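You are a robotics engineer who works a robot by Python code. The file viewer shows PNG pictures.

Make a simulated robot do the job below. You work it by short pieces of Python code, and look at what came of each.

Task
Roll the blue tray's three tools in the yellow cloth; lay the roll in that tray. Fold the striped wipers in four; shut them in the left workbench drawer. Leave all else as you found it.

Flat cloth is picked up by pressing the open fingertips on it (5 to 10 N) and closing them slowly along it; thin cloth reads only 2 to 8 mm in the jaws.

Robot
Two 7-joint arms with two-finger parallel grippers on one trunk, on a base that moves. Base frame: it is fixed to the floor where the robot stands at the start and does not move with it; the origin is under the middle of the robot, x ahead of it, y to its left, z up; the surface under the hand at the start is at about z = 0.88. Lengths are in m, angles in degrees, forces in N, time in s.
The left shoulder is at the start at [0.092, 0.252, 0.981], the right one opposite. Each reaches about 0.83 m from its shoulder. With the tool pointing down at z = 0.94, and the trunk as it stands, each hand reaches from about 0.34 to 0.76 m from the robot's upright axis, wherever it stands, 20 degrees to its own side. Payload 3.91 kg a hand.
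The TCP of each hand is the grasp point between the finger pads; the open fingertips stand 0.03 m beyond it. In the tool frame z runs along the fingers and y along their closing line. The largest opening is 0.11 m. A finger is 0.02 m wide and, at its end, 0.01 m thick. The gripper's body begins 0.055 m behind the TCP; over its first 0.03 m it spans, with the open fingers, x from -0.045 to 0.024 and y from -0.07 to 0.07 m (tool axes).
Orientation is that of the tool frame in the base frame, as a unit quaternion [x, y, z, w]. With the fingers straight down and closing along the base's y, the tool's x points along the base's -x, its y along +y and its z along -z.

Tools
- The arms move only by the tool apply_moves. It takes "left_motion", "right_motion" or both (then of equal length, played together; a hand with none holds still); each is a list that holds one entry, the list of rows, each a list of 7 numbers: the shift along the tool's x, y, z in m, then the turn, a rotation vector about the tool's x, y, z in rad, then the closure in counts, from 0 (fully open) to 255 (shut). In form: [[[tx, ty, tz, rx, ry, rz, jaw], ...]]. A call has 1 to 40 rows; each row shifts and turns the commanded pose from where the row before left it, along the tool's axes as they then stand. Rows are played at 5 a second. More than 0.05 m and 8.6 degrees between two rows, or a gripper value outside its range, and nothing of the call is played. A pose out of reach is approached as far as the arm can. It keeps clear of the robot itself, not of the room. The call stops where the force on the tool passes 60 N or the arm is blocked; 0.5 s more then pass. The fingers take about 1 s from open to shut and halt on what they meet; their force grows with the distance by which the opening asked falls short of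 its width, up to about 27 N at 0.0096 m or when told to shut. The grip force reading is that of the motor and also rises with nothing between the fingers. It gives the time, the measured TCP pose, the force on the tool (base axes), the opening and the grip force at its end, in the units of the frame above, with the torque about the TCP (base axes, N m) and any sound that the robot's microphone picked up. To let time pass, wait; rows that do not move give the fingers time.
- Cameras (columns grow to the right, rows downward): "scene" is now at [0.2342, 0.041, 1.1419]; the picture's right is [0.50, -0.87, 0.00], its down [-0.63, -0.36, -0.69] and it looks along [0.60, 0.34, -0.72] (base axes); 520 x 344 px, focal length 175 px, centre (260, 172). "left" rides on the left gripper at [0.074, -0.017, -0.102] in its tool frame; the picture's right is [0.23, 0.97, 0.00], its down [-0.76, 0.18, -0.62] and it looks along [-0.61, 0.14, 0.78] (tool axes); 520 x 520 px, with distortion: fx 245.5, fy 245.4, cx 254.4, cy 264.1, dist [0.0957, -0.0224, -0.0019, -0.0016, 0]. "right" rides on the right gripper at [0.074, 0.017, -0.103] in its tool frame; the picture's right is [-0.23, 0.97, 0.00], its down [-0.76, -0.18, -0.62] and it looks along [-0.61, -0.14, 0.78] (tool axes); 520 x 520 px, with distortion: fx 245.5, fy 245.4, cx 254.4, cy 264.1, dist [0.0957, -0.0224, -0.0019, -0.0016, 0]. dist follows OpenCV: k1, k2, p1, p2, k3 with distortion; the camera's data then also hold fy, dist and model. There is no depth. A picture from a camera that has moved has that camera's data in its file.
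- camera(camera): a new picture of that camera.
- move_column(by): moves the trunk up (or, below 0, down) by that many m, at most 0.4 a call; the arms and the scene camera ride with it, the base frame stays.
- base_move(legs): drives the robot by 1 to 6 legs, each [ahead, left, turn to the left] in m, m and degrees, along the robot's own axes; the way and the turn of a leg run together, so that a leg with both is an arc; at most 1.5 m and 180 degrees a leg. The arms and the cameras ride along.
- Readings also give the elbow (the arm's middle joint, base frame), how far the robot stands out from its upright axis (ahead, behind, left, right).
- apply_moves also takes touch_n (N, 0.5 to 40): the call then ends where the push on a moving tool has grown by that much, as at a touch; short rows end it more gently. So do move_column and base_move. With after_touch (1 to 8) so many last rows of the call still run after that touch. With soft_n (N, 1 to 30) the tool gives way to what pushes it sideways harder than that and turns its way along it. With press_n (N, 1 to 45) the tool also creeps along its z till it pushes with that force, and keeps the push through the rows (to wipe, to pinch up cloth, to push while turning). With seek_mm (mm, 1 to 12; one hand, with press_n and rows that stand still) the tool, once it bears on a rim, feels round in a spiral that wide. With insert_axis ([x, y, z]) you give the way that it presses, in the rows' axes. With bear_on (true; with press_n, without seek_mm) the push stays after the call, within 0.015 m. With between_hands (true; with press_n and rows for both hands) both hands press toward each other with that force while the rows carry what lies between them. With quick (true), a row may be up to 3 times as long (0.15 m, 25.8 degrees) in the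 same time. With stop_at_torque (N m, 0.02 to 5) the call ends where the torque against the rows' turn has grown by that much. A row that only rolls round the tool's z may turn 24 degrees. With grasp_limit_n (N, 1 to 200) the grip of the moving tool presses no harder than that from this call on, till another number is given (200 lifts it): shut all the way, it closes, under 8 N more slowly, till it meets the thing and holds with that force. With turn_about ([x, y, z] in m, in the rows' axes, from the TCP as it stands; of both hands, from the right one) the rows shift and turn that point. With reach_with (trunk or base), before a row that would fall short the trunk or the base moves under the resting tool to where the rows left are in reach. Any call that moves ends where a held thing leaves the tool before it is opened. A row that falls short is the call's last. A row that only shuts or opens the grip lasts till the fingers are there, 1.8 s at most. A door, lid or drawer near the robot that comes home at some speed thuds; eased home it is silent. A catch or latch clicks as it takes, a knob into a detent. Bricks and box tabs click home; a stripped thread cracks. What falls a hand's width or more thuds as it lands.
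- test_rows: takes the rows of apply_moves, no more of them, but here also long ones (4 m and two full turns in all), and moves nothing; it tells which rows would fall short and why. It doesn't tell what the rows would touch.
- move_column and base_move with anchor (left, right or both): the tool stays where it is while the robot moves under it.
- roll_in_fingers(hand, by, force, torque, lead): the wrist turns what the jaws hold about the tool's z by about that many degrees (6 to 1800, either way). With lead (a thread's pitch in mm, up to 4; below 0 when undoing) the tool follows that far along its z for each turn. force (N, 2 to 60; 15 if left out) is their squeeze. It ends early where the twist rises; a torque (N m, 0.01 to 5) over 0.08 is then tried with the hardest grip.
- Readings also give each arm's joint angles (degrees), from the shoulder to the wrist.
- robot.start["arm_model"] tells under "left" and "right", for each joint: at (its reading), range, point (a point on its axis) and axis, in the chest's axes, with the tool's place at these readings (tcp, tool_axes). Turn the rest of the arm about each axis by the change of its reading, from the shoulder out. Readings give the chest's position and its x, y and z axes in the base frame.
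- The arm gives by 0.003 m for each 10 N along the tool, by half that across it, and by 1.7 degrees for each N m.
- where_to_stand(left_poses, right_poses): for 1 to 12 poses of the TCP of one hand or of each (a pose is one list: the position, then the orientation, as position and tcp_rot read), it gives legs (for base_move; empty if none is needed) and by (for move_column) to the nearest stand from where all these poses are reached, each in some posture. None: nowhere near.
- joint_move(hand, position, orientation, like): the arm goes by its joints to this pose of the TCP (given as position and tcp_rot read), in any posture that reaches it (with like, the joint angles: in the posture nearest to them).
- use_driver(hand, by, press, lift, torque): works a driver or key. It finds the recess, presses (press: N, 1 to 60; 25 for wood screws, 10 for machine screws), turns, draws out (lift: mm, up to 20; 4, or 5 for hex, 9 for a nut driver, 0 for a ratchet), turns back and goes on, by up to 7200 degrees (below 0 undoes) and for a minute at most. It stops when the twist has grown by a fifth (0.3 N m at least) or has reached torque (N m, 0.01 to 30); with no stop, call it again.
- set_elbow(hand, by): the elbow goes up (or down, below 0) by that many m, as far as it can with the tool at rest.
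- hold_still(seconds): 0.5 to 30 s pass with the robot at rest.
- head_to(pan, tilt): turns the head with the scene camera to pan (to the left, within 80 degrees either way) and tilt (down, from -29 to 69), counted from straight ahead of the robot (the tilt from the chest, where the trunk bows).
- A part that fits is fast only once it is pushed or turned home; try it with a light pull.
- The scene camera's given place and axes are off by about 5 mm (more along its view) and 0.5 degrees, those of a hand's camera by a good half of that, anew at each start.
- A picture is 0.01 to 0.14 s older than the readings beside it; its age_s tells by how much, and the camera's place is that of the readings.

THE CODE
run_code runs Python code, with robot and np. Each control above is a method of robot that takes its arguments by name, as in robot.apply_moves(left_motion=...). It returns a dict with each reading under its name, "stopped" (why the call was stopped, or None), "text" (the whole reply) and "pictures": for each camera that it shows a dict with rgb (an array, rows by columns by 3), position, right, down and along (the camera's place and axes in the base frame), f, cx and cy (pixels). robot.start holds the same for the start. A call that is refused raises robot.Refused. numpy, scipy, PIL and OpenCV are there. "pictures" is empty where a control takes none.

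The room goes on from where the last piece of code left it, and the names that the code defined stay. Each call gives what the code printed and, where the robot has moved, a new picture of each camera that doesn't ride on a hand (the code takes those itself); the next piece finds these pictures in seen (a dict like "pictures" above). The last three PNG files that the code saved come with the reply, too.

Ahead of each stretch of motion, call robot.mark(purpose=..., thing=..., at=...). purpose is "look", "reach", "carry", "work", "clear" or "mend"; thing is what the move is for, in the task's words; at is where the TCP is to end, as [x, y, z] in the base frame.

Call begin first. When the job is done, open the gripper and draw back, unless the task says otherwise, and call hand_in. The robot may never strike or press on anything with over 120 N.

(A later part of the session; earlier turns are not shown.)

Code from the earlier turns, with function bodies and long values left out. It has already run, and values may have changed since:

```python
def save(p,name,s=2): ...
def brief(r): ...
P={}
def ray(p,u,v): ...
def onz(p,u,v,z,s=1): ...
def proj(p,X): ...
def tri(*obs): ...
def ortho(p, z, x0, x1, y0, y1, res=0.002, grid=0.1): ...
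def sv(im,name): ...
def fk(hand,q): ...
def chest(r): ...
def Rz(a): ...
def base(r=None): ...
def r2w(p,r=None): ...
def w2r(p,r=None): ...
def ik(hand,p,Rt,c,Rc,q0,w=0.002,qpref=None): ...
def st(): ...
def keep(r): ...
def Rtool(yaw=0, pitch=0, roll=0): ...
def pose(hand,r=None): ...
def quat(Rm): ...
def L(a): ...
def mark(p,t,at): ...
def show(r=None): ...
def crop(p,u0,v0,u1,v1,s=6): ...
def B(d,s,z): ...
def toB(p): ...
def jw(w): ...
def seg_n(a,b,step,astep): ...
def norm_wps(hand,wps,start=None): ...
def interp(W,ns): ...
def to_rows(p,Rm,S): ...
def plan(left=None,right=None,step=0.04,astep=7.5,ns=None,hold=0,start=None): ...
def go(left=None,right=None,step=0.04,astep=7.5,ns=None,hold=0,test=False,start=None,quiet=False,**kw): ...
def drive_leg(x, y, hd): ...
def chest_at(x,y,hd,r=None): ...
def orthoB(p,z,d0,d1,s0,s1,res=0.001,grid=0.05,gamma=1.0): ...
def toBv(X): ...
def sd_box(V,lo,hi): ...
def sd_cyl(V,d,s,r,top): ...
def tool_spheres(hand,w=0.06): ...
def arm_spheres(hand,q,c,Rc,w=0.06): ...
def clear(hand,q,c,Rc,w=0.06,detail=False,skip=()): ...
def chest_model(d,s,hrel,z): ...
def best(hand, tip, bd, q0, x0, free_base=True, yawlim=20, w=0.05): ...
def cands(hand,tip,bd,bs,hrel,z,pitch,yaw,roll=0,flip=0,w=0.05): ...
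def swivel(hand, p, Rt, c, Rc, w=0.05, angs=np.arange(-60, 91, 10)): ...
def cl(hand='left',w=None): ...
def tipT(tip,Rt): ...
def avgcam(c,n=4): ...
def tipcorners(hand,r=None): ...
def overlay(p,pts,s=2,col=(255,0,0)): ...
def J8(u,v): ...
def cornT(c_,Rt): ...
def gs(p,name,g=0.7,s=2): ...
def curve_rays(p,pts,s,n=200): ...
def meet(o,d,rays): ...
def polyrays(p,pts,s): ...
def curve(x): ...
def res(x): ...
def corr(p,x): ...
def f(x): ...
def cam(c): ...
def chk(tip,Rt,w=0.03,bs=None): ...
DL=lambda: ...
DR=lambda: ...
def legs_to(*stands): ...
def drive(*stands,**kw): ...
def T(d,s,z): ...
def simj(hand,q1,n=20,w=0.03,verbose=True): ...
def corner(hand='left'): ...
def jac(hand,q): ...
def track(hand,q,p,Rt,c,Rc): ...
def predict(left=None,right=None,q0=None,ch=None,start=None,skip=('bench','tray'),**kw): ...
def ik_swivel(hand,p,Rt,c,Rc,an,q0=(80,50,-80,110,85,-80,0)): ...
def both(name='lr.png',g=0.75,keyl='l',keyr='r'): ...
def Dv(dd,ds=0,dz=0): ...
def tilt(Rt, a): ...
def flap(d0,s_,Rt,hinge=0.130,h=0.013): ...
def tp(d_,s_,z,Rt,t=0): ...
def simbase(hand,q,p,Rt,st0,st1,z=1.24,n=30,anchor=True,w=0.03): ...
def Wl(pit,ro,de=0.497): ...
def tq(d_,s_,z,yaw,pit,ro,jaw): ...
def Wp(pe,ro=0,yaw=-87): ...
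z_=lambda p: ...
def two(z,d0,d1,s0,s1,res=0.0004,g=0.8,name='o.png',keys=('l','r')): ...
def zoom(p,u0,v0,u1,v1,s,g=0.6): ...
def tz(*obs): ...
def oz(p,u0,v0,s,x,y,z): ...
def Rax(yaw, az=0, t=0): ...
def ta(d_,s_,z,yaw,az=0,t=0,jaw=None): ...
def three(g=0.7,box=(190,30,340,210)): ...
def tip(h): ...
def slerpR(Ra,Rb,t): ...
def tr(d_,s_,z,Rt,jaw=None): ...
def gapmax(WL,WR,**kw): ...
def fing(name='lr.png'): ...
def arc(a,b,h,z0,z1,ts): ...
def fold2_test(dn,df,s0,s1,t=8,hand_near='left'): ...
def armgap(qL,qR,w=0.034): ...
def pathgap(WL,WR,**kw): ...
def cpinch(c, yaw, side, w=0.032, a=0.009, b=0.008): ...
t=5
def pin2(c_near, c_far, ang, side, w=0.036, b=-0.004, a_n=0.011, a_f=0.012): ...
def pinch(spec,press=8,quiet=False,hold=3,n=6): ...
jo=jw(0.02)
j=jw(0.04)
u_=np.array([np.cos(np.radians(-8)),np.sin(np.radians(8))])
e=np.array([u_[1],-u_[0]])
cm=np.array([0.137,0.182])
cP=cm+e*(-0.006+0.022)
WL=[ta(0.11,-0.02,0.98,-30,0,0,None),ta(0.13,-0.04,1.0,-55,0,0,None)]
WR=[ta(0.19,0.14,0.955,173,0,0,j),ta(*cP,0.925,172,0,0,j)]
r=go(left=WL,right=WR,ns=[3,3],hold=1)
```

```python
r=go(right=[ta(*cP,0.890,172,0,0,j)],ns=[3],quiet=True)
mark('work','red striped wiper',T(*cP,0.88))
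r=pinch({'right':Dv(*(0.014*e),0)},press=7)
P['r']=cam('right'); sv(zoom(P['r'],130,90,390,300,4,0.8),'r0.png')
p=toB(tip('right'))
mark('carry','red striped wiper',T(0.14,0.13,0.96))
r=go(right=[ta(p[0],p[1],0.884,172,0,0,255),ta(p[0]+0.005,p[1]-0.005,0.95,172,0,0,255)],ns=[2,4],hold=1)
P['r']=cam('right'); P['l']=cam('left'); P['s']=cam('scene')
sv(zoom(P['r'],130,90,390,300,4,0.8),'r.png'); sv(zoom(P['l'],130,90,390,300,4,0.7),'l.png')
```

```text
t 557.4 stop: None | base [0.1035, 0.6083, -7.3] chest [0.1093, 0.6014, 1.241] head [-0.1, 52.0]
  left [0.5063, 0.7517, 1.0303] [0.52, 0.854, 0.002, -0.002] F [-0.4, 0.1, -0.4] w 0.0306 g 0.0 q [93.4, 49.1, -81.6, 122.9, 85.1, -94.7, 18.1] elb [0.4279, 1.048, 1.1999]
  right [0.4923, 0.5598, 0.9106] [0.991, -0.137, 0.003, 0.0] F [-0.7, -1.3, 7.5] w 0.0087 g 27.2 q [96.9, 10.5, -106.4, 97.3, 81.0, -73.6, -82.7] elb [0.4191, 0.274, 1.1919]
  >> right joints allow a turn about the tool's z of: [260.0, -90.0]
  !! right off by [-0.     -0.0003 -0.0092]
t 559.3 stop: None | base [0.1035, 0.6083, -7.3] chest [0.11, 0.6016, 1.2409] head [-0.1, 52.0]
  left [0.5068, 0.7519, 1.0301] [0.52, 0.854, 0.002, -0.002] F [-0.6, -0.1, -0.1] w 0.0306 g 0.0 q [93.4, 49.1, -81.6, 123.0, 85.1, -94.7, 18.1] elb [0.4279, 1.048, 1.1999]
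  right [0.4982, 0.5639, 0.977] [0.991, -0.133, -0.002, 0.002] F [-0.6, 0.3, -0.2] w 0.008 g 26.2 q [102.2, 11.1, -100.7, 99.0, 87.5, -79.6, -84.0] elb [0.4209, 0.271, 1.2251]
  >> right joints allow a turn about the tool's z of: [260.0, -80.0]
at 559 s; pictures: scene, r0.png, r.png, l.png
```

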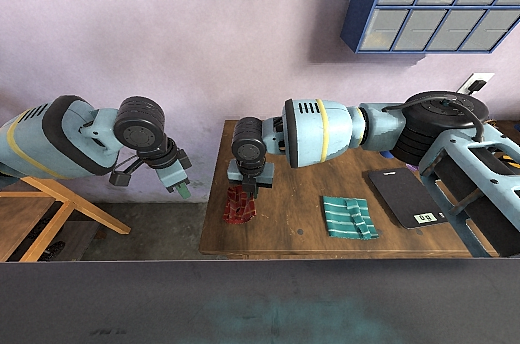

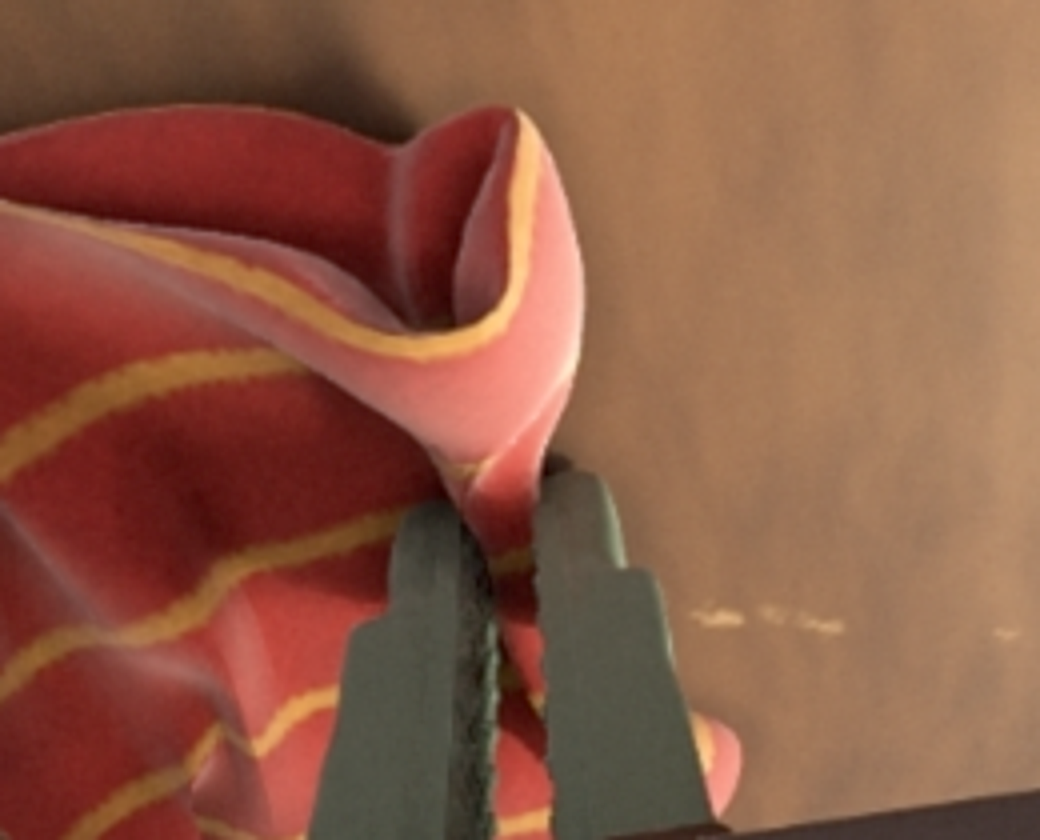

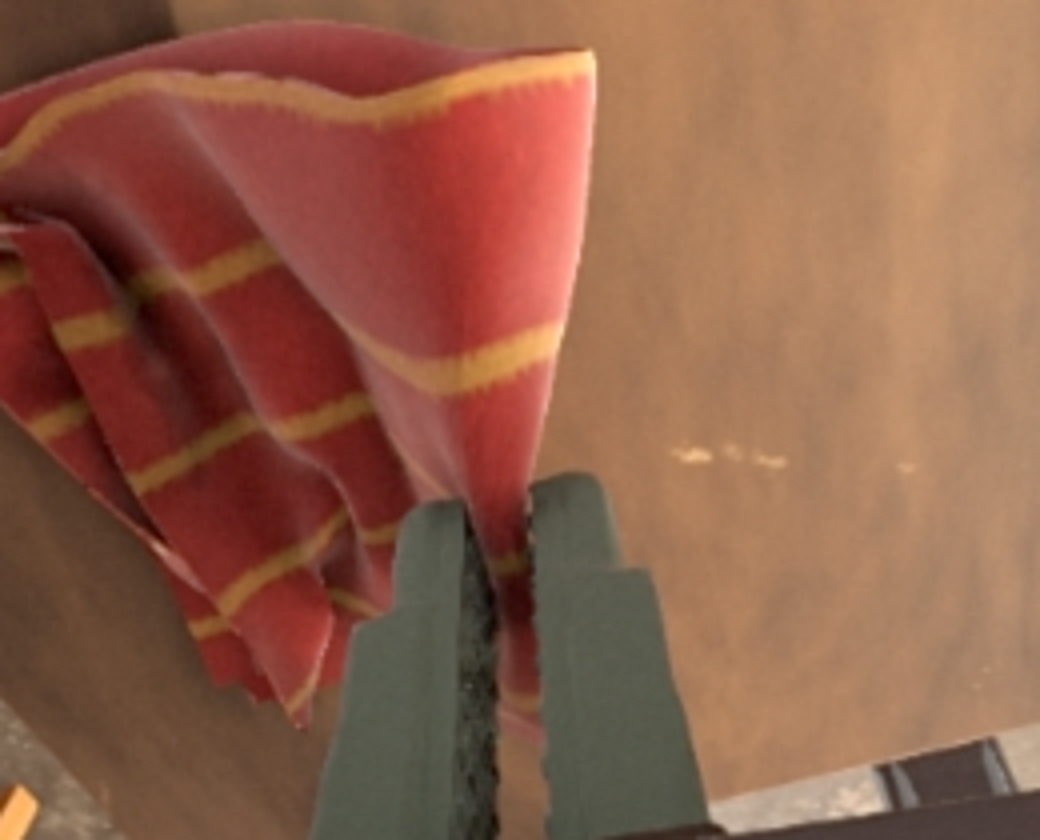

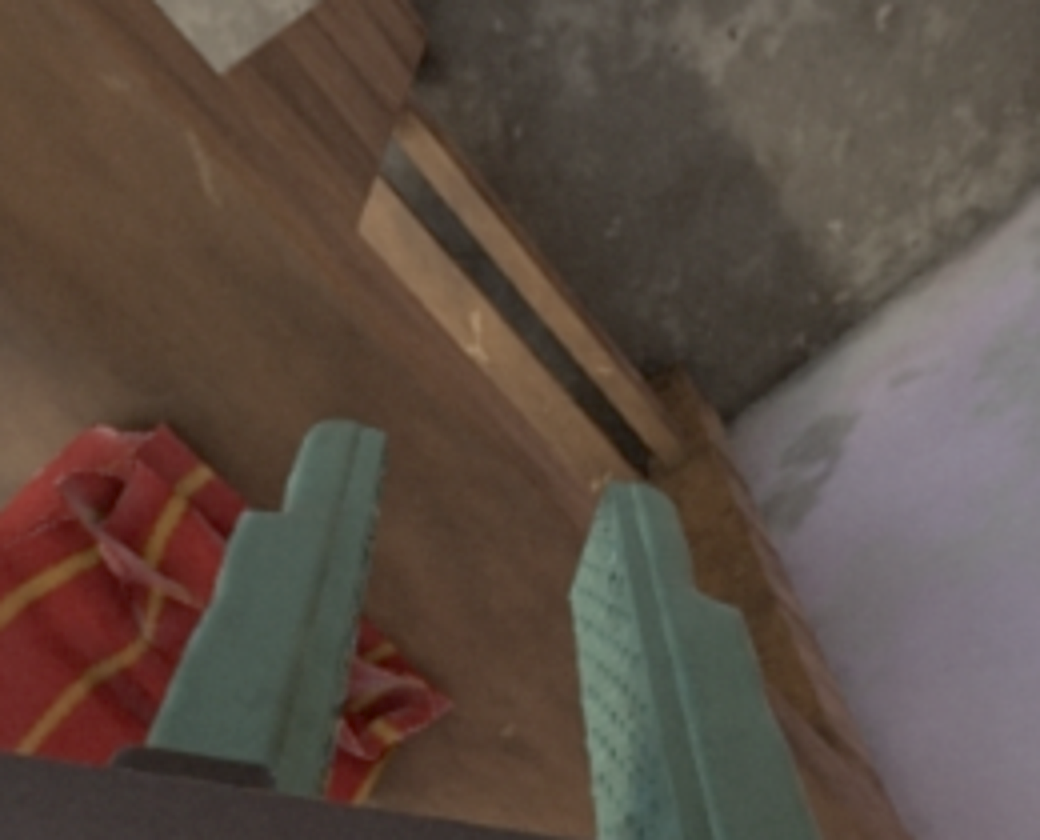

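```python
WR=[ta(0.17,0.20,1.02,160,0,0,255),ta(0.28,0.36,1.04,118,0,0,255),ta(0.35,0.455,1.02,90,90,4,255)]
o=predict(right=WR)
mark('carry','red striped wiper',T(0.24,0.455,0.89))
r=go(right=WR,step=0.03,hold=5)
P['r']=cam('right'); P['s']=cam('scene')
sv(zoom(P['r'],130,40,390,300,4,0.8),'r.png'); sv(zoom(P['s'],290,100,370,180,10,0.7),'s.png')
```

```text
pred right q [108.  37. -99.  69.  94. -83. -58.] elb [0.058 0.591 1.257] clear (0.066, {}) err 0.0 limit (28, 6) minj6 81
t 563.3 stop: None | base [0.1035, 0.6083, -7.3] chest [0.1093, 0.6017, 1.2422] head [-0.1, 52.0]
  left [0.5067, 0.7519, 1.03] [0.52, 0.854, 0.002, -0.002] F [-0.4, 0.3, -0.3] w 0.0306 g 0.0 q [93.1, 49.0, -81.8, 122.8, 85.0, -94.5, 18.0] elb [0.427, 1.048, 1.2009]
  right [0.6583, 0.233, 1.05] [-0.661, 0.75, -0.025, 0.022] F [-0.7, 0.2, 0.0] w 0.0083 g 27.6 q [108.3, 37.0, -99.4, 69.0, 94.2, -82.5, -58.6] elb [0.3531, 0.138, 1.259]
  >> right joints allow a turn about the tool's z of: [230.0, -110.0]
at 564 s; pictures: scene, r.png, s.png
```

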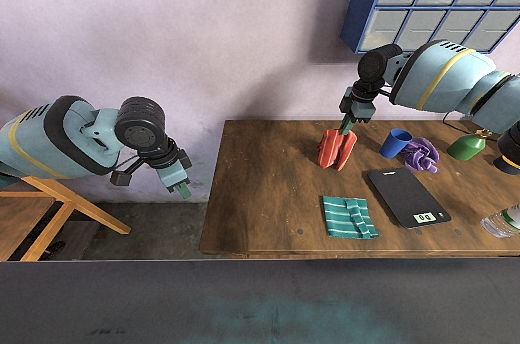

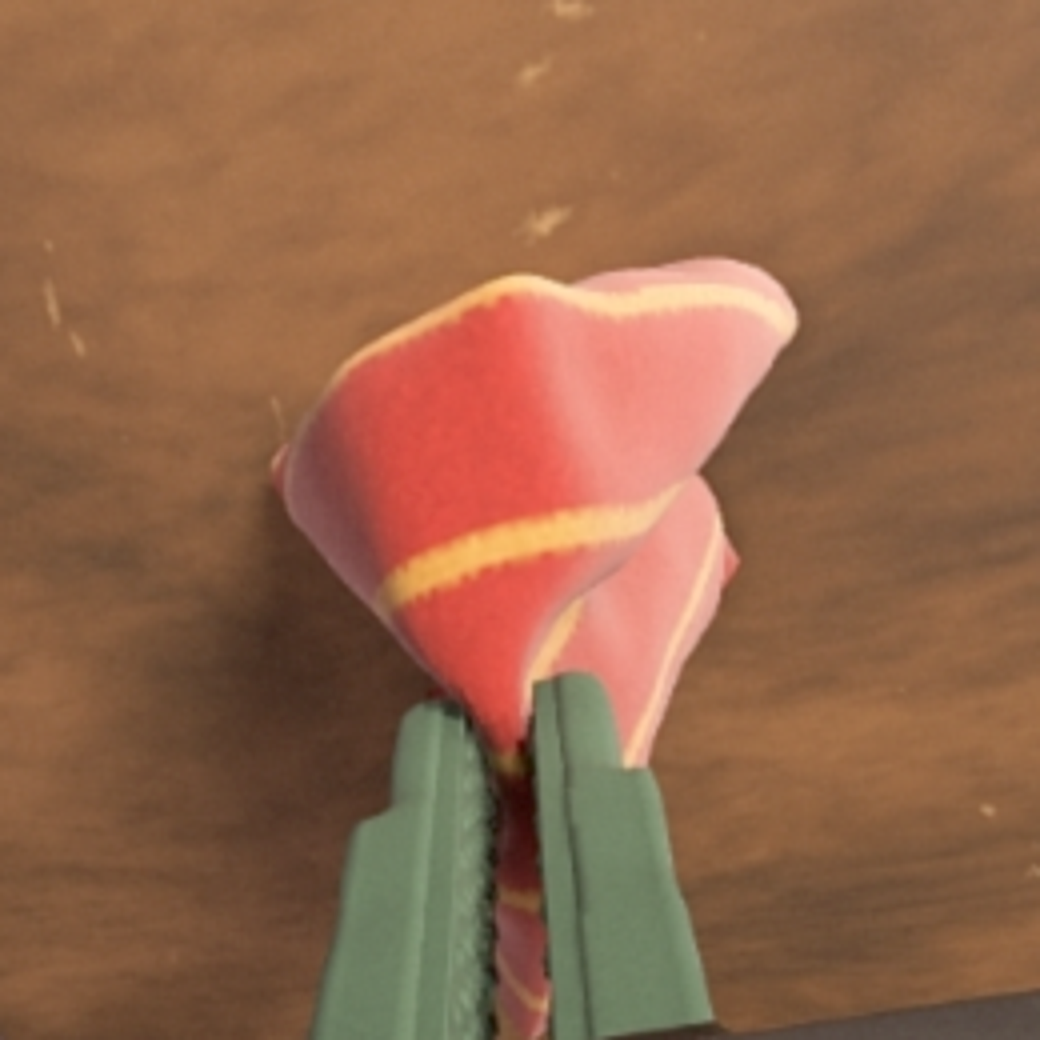

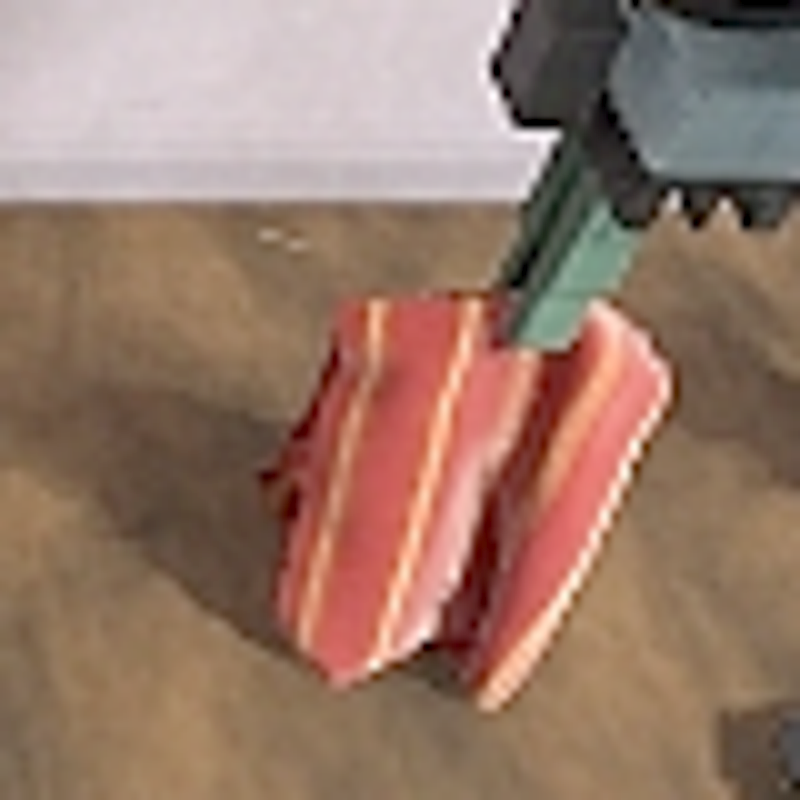

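```python
print(tz((P['r'],130,40,4,738,560),(P['s'],290,100,10,340,688)), tz((P['r'],130,40,4,797,318),(P['s'],290,100,10,487,710)), tz((P['r'],130,40,4,760,275),(P['s'],290,100,10,487,710)))
WR=[ta(0.395,0.455,1.02,90,90,16,255),ta(0.35,0.455,0.995,90,90,10,255),ta(0.29,0.455,0.94,90,90,3,255),ta(0.245,0.455,0.888,90,0,0,255)]
o=predict(right=WR); r=go(right=WR,test=True)
```

```text
(array([0.3051, 0.4145, 0.8742]), [0.0044, 0.0044]) (array([0.2897, 0.4685, 0.8789]), [0.0061, 0.0061]) (array([0.2973, 0.4758, 0.8682]), [0.0076, 0.0076])
  pred right q [  98.   48. -106.   92.   86.  -71.  -45.] elb [0.019 0.639 1.21 ] clear (0.057, {'cab': (0.057, 7)}) err 0.0 limit (38, 6) minj6 71
8 rows: every row is in reach
at 564 s; pictures: scene
```

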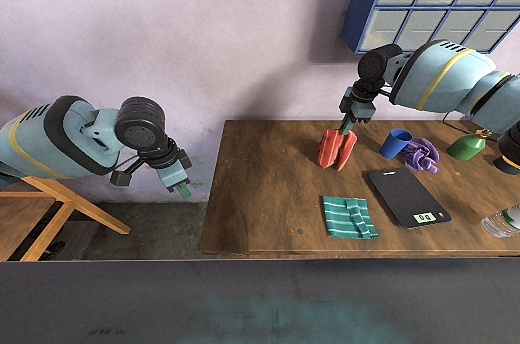

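```python
WR=[ta(0.385,0.455,1.04,90,90,14,255),ta(0.395,0.455,1.035,90,90,16,255),ta(0.345,0.455,1.005,90,90,10,255),ta(0.285,0.455,0.955,90,90,3,255),ta(0.255,0.455,0.915,90,0,0,255)]
mark('carry','red striped wiper',T(0.24,0.455,0.89))
r=go(right=WR,ns=[3,3,3,4,3],hold=1)
P['r']=cam('right'); P['s']=avgcam('scene')
sv(zoom(P['r'],60,40,390,300,3,0.8),'r.png'); sv(orthoB(P['s'],0.885,0.15,0.45,0.3,0.62,res=0.0004,gamma=0.8),'s.png')
```

```text
t 568.1 stop: None | base [0.1035, 0.6083, -7.3] chest [0.1101, 0.6016, 1.2408] head [-0.1, 52.0]
  left [0.5068, 0.7519, 1.0301] [0.52, 0.854, 0.002, -0.002] F [-0.4, 0.2, -0.3] w 0.0306 g 0.0 q [93.5, 49.1, -81.6, 123.0, 85.2, -94.7, 18.2] elb [0.4281, 1.048, 1.1998]
  right [0.5658, 0.2448, 0.9452] [-0.658, 0.753, 0.0, 0.0] F [-0.4, 0.0, 0.6] w 0.0083 g 26.4 q [101.5, 47.5, -104.9, 91.1, 88.5, -73.9, -45.8] elb [0.311, 0.0938, 1.221]
  >> right joints allow a turn about the tool's z of: [210.0, -120.0]
at 568 s; pictures: scene, r.png, s.png
```

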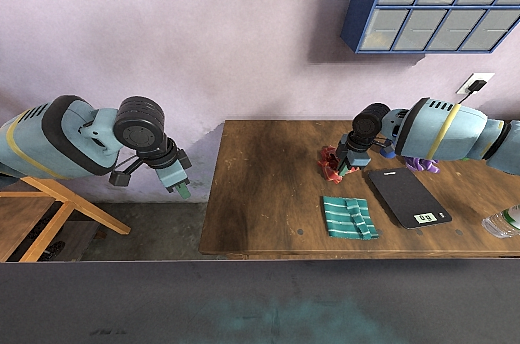

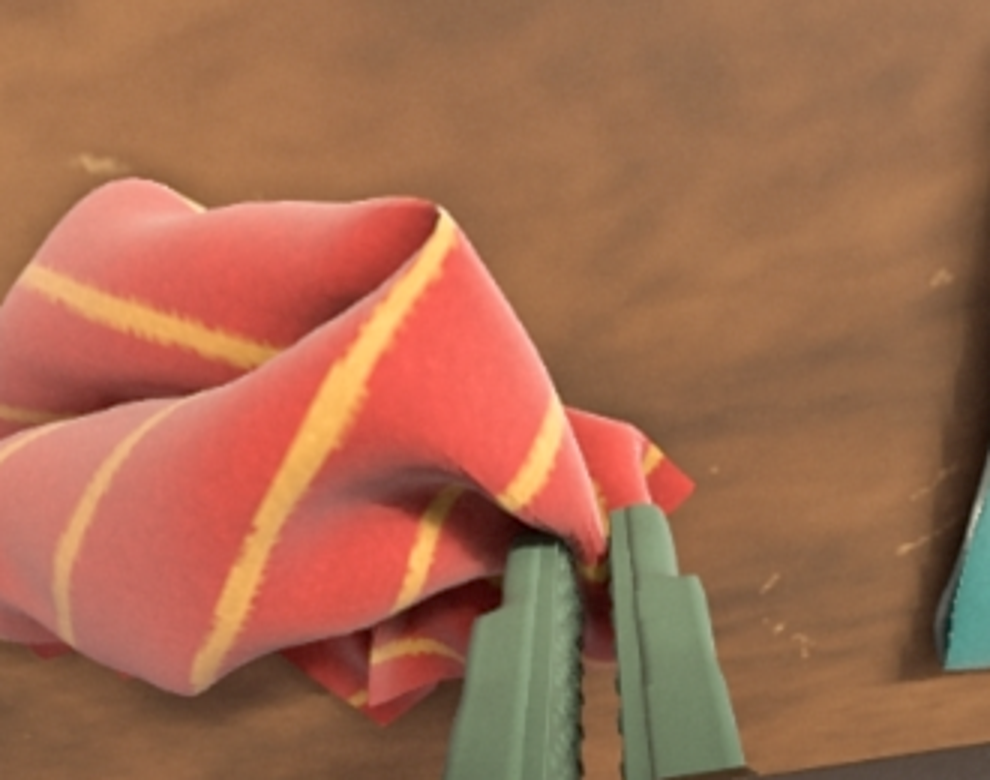

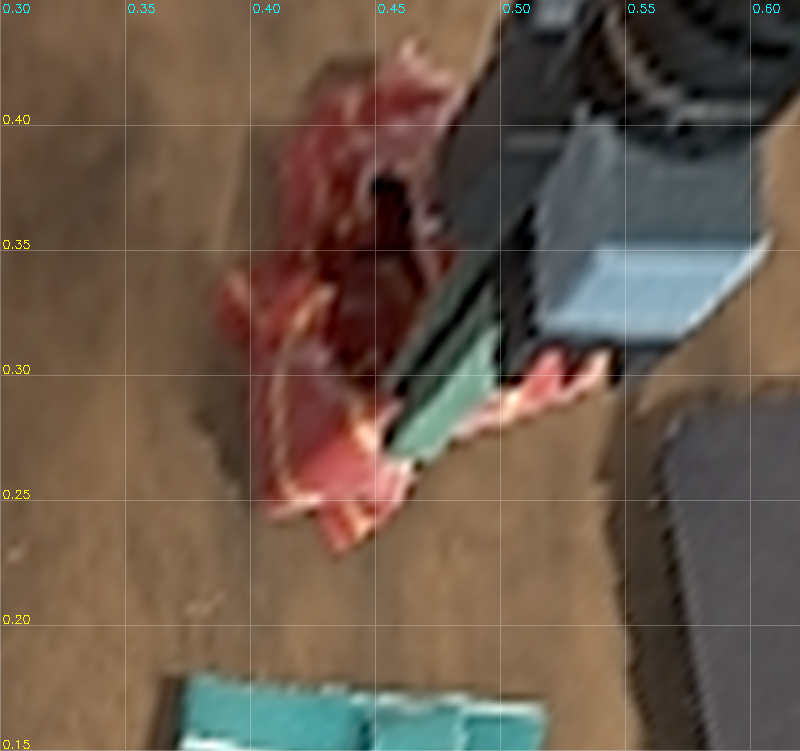

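```python
WR=[ta(0.275,0.455,0.97,90,0,0,255),ta(0.27,0.44,1.05,90,0,0,255),ta(0.14,0.28,1.06,90,0,0,255),ta(0.0,0.21,1.05,90,90,6,255)]
o=predict(right=WR); print(pathgap(None,WR)); r=go(right=WR,test=True)
mark('mend','red striped wiper',WR[-1][0])
r=go(right=WR[:2],step=0.025,hold=4)
P['r']=cam('right'); P['s']=cam('scene')
sv(zoom(P['r'],130,40,390,300,4,0.8),'r.png'); sv(zoom(P['s'],300,115,385,200,10,0.7),'s.png')
```

```text
pred right q [119.  19. -95. 138.  95. -81.  28.] elb [0.088 0.492 1.324] clear (0.119, {}) err 0.0 limit (6, 4) minj6 77
(0.138, 14)
15 rows: every row is in reach
t 570.5 stop: None | base [0.1035, 0.6083, -7.3] chest [0.11, 0.6016, 1.2408] head [-0.1, 52.0]
  left [0.5067, 0.7519, 1.0301] [0.52, 0.854, 0.002, -0.002] F [-0.4, 0.0, -0.3] w 0.0306 g 0.0 q [93.4, 49.1, -81.6, 123.0, 85.2, -94.7, 18.2] elb [0.4281, 1.048, 1.1998]
  right [0.5826, 0.2575, 1.0799] [-0.661, 0.751, -0.001, -0.001] F [-0.3, 0.1, -0.1] w 0.0083 g 26.5 q [113.0, 45.7, -98.6, 89.9, 96.7, -88.5, -46.6] elb [0.317, 0.1013, 1.275]
  >> right joints allow a turn about the tool's z of: [220.0, -120.0]
at 571 s; pictures: scene, r.png, s.png
```

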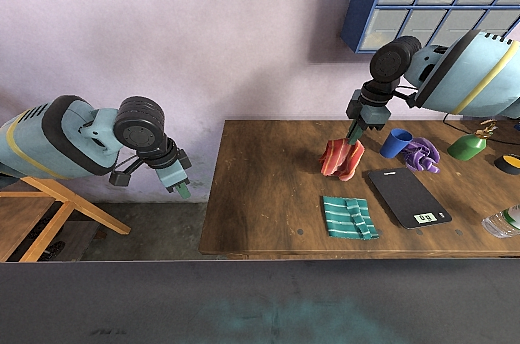

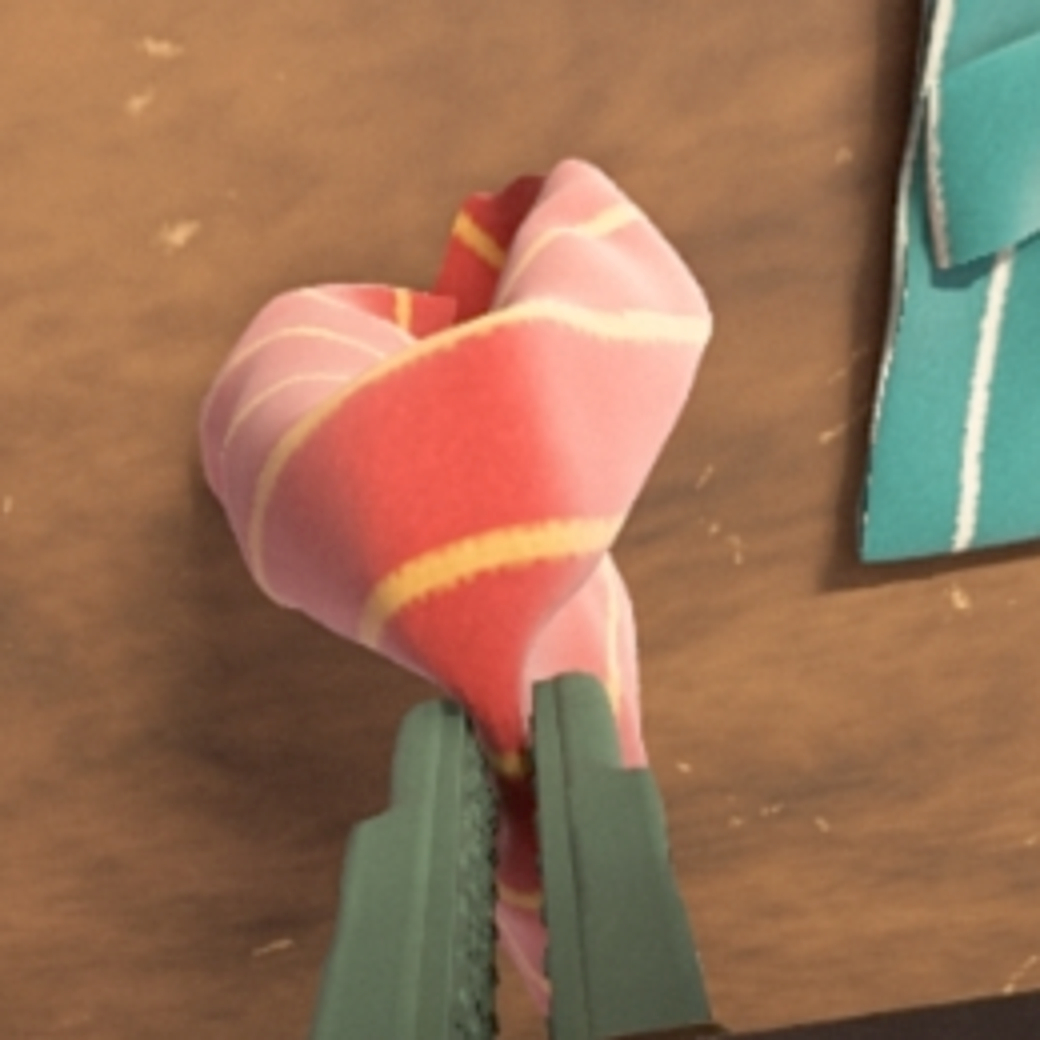

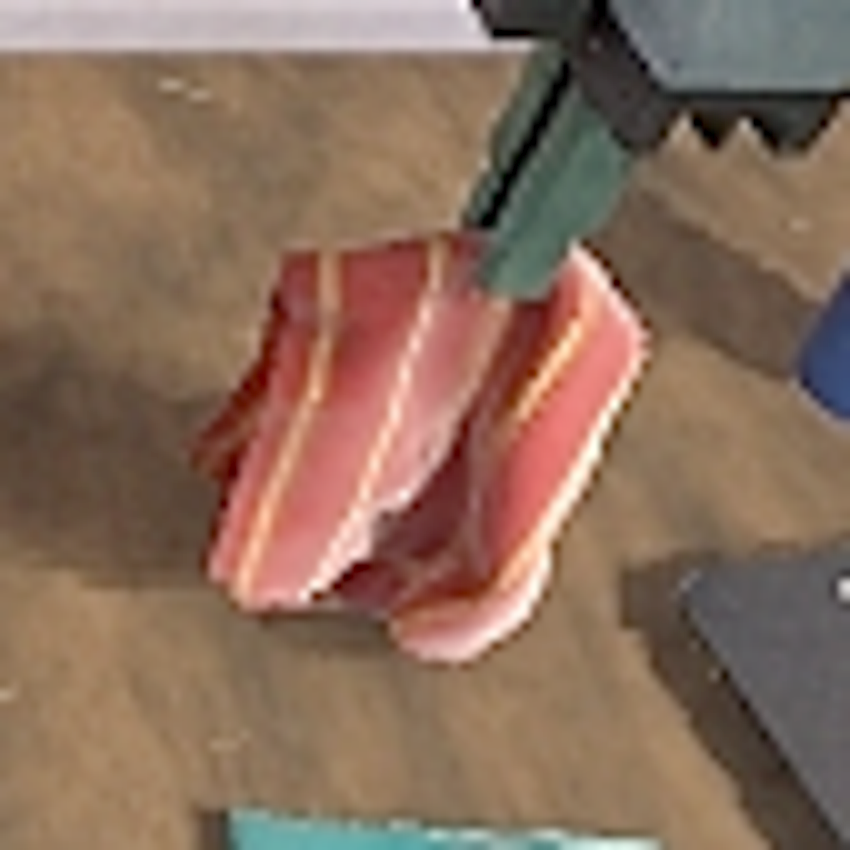

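```python
WR=[ta(0.28,0.41,1.13,100,150,4,255),ta(0.31,0.24,1.15,160,130,16,255)]
o=predict(right=WR); print(pathgap(None,WR)); r=go(right=WR,test=True)
mark('mend','red striped wiper',WR[-1][0])
r=go(right=WR,step=0.025,hold=4)
P['r']=cam('right'); P['s']=cam('scene'); P['l']=cam('left')
sv(zoom(P['r'],130,40,390,300,4,0.8),'r.png'); sv(zoom(P['s'],235,85,325,195,9,0.7),'s.png')
```

```text
pred right q [ 117.   25.  -88.   83.   96.  -83. -101.] elb [0.082 0.523 1.31 ] clear (0.105, {}) err 0.0 limit (22, 6) minj6 83
(0.206, 11)
12 rows: every row is in reach
t 574.7 stop: None | base [0.1035, 0.6083, -7.3] chest [0.1097, 0.6015, 1.2412] head [-0.1, 52.0]
  left [0.5067, 0.7518, 1.0301] [0.52, 0.854, 0.002, -0.002] F [-0.6, 0.1, -0.1] w 0.0306 g 0.0 q [93.3, 49.1, -81.7, 122.9, 85.1, -94.7, 18.1] elb [0.4281, 1.048, 1.1998]
  right [0.6416, 0.446, 1.1795] [0.961, -0.237, 0.097, -0.103] F [-0.1, 0.1, -0.2] w 0.0082 g 27.0 q [116.5, 24.8, -88.4, 82.7, 96.1, -83.1, -100.9] elb [0.3849, 0.198, 1.31]
  >> right joints allow a turn about the tool's z of: [290.0, -70.0]
at 575 s; pictures: scene, r.png, s.png
```

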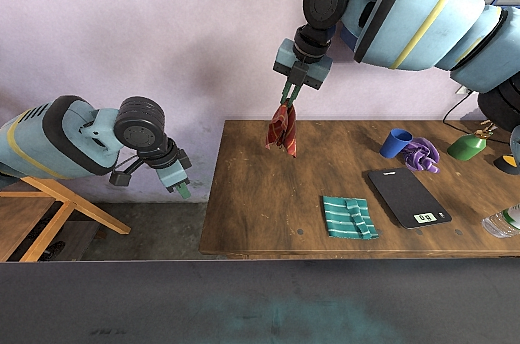

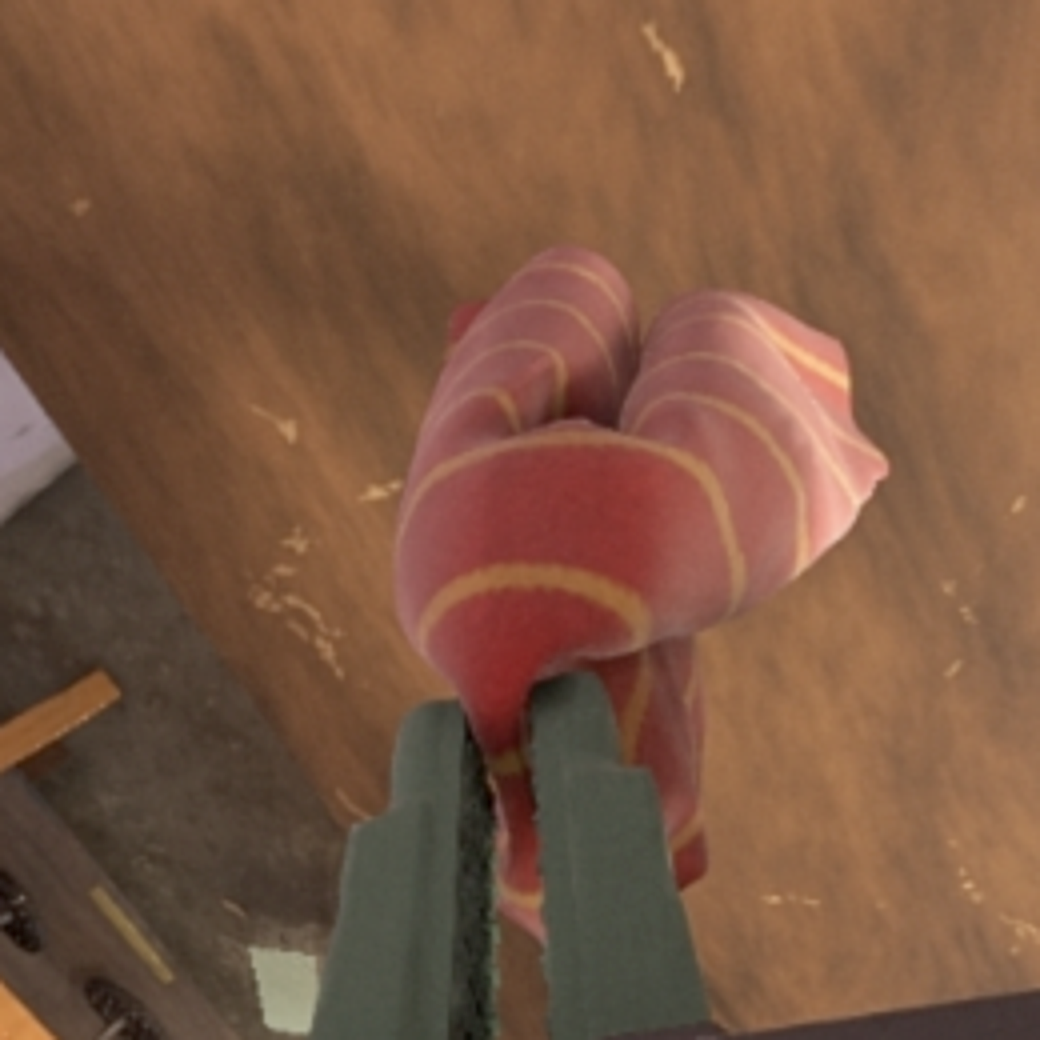

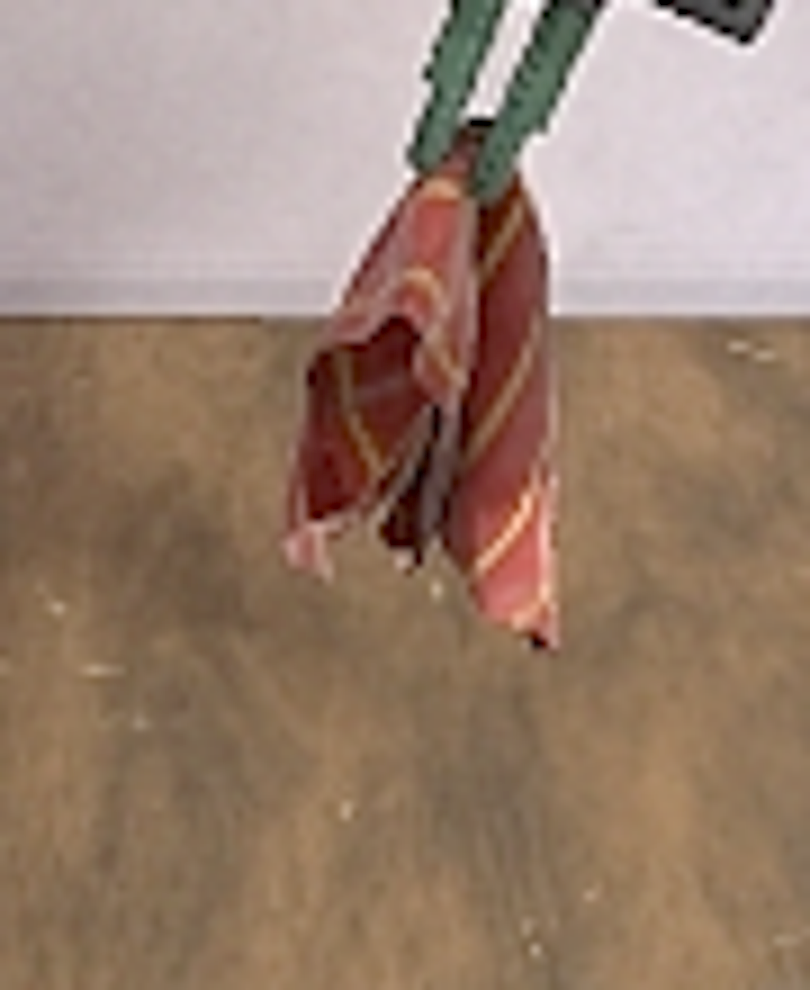

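```python
WR=[ta(0.275,0.225,1.11,165,130,12,255),ta(0.17,0.20,1.01,168,130,6,255),ta(0.06,0.19,0.92,168,0,0,255)]
o=predict(right=WR); print(pathgap(None,WR))
mark('mend','red striped wiper',WR[-1][0])
r=go(right=WR,step=0.02,hold=1)
P['r']=cam('right'); P['s']=avgcam('scene'); P['l']=cam('left')
sv(orthoB(P['s'],0.885,-0.02,0.38,0.0,0.40,res=0.0004,gamma=0.8),'s.png'); sv(zoom(P['r'],0,0,520,300,2,0.8),'r.png'); sv(zoom(P['l'],0,0,520,300,2,0.7),'l.png')
```

```text
pred right q [ 100.   18. -105.  120.   79.  -77.  -65.] elb [0.101 0.487 1.213] clear (0.144, {}) err 0.0 limit (24, 4) minj6 77
(0.087, 7)
t 579.6 stop: None | base [0.1035, 0.6083, -7.3] chest [0.1102, 0.6016, 1.2406] head [-0.1, 52.0]
  left [0.5067, 0.752, 1.0302] [0.52, 0.854, 0.002, -0.002] F [-0.7, 0.1, -0.1] w 0.0306 g 0.1 q [93.5, 49.1, -81.6, 123.0, 85.2, -94.8, 18.2] elb [0.4281, 1.0479, 1.1992]
  right [0.4065, 0.5329, 0.9503] [0.986, -0.168, 0.002, -0.001] F [-0.3, 0.4, 0.1] w 0.0082 g 26.6 q [100.9, 17.8, -105.7, 120.1, 79.5, -77.0, -64.3] elb [0.4091, 0.2329, 1.2151]
  >> right joints allow a turn about the tool's z of: [250.0, -110.0]
at 580 s; pictures: scene, s.png, r.png, l.png
```

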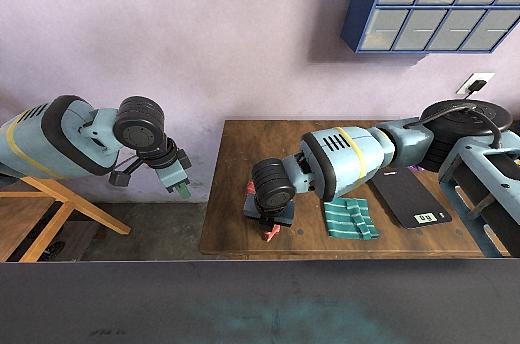

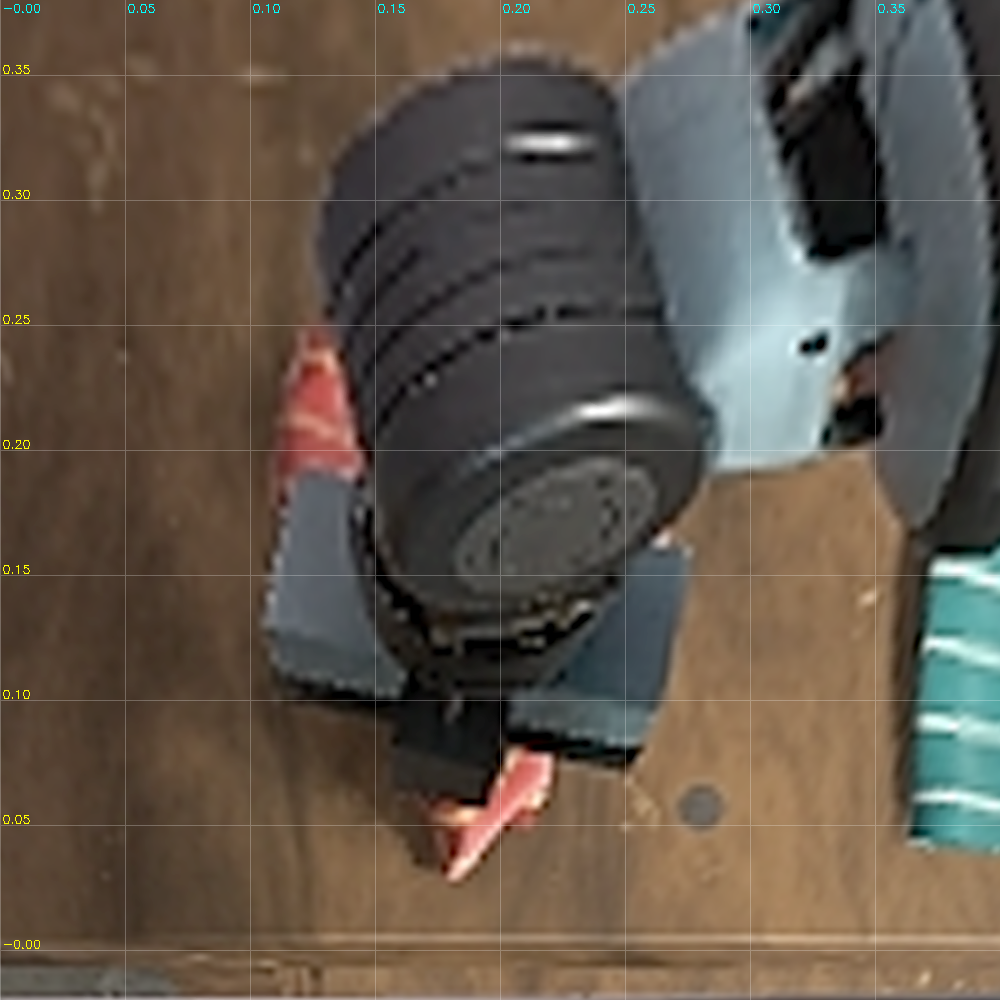

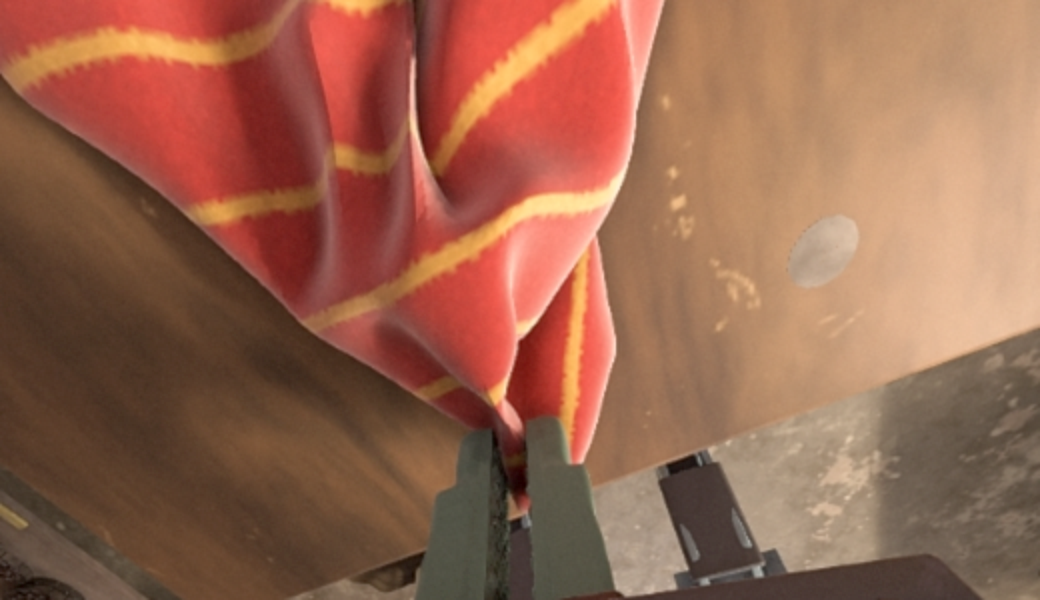

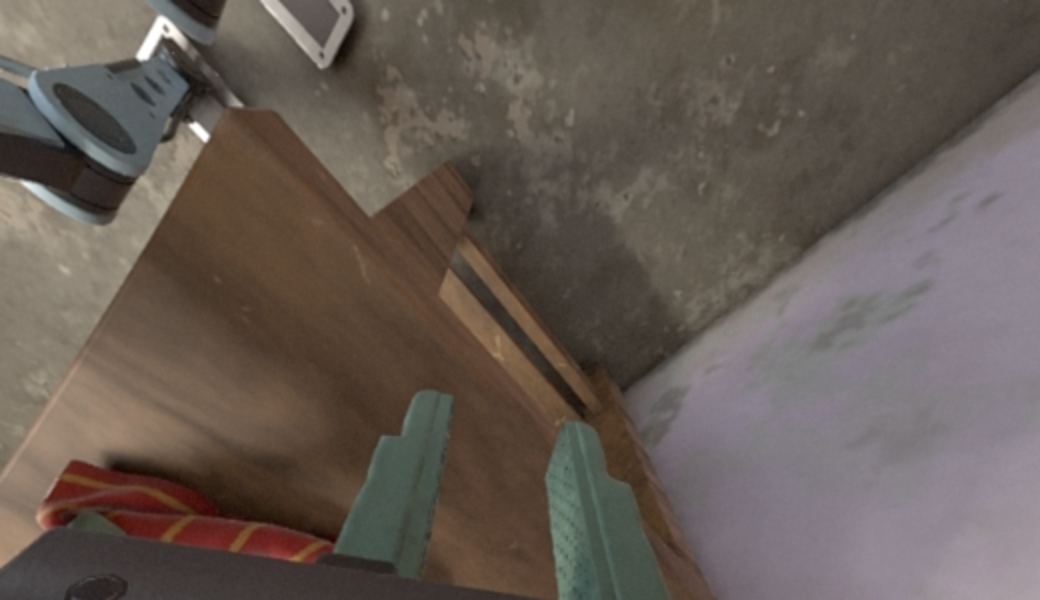

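```python
j=jw(0.032)
WR=[ta(0.05,0.19,0.905,168,0,0,jw(0.03)),ta(0.09,0.22,0.98,150,0,0,j),ta(0.23,0.30,1.0,90,0,0,j)]
WL=[ta(0.14,-0.03,1.0,-58,0,0,j),ta(0.17,0.0,1.0,-68,0,0,j),ta(0.24,0.09,1.0,-90,0,0,j)]
o=predict(left=WL,right=WR); print(pathgap(WL,WR))
mark('mend','red striped wiper',WR[-1][0])
r=go(left=WL,right=WR,ns=[3,3,6],hold=1)
P['r']=avgcam('right'); P['s']=avgcam('scene'); P['l']=avgcam('left')
two(0.886,0.08,0.36,0.06,0.34,res=0.00035); sv(orthoB(P['s'],0.885,-0.02,0.38,0.0,0.40,res=0.0004,gamma=0.8),'s.png')
```

```text
pred left q [ 97.  21. -84.  89.  84. -94. -22.] elb [ 0.096 -0.183  1.203] clear (0.308, {}) err 0.0 limit (20, 6) minj6 94
  pred right q [108.  32. -99.  97.  93. -83. -25.] elb [0.074 0.564 1.256] clear (0.2, {}) err 0.0 limit (23, 4) minj6 76
(0.075, 4)
t 583.0 stop: None | base [0.1035, 0.6083, -7.3] chest [0.1098, 0.6018, 1.2409] head [-0.1, 52.0]
  left [0.5984, 0.6093, 1.03] [0.749, 0.663, -0.001, 0.0] F [-0.2, -0.1, 0.0] w 0.0306 g 0.0 q [96.7, 21.0, -83.8, 89.1, 83.9, -93.7, -21.9] elb [0.4911, 0.898, 1.203]
  right [0.5612, 0.4012, 1.0293] [-0.657, 0.754, 0.002, -0.004] F [-0.2, 0.4, -0.1] w 0.0301 g 0.1 q [107.7, 31.8, -98.9, 97.0, 93.3, -83.4, -25.1] elb [0.372, 0.1611, 1.2549]
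  >> left joints allow a turn about the tool's z of: [150.0, -200.0]
  >> right joints allow a turn about the tool's z of: [200.0, -140.0]
at 583 s; pictures: scene, o.png, s.png
```

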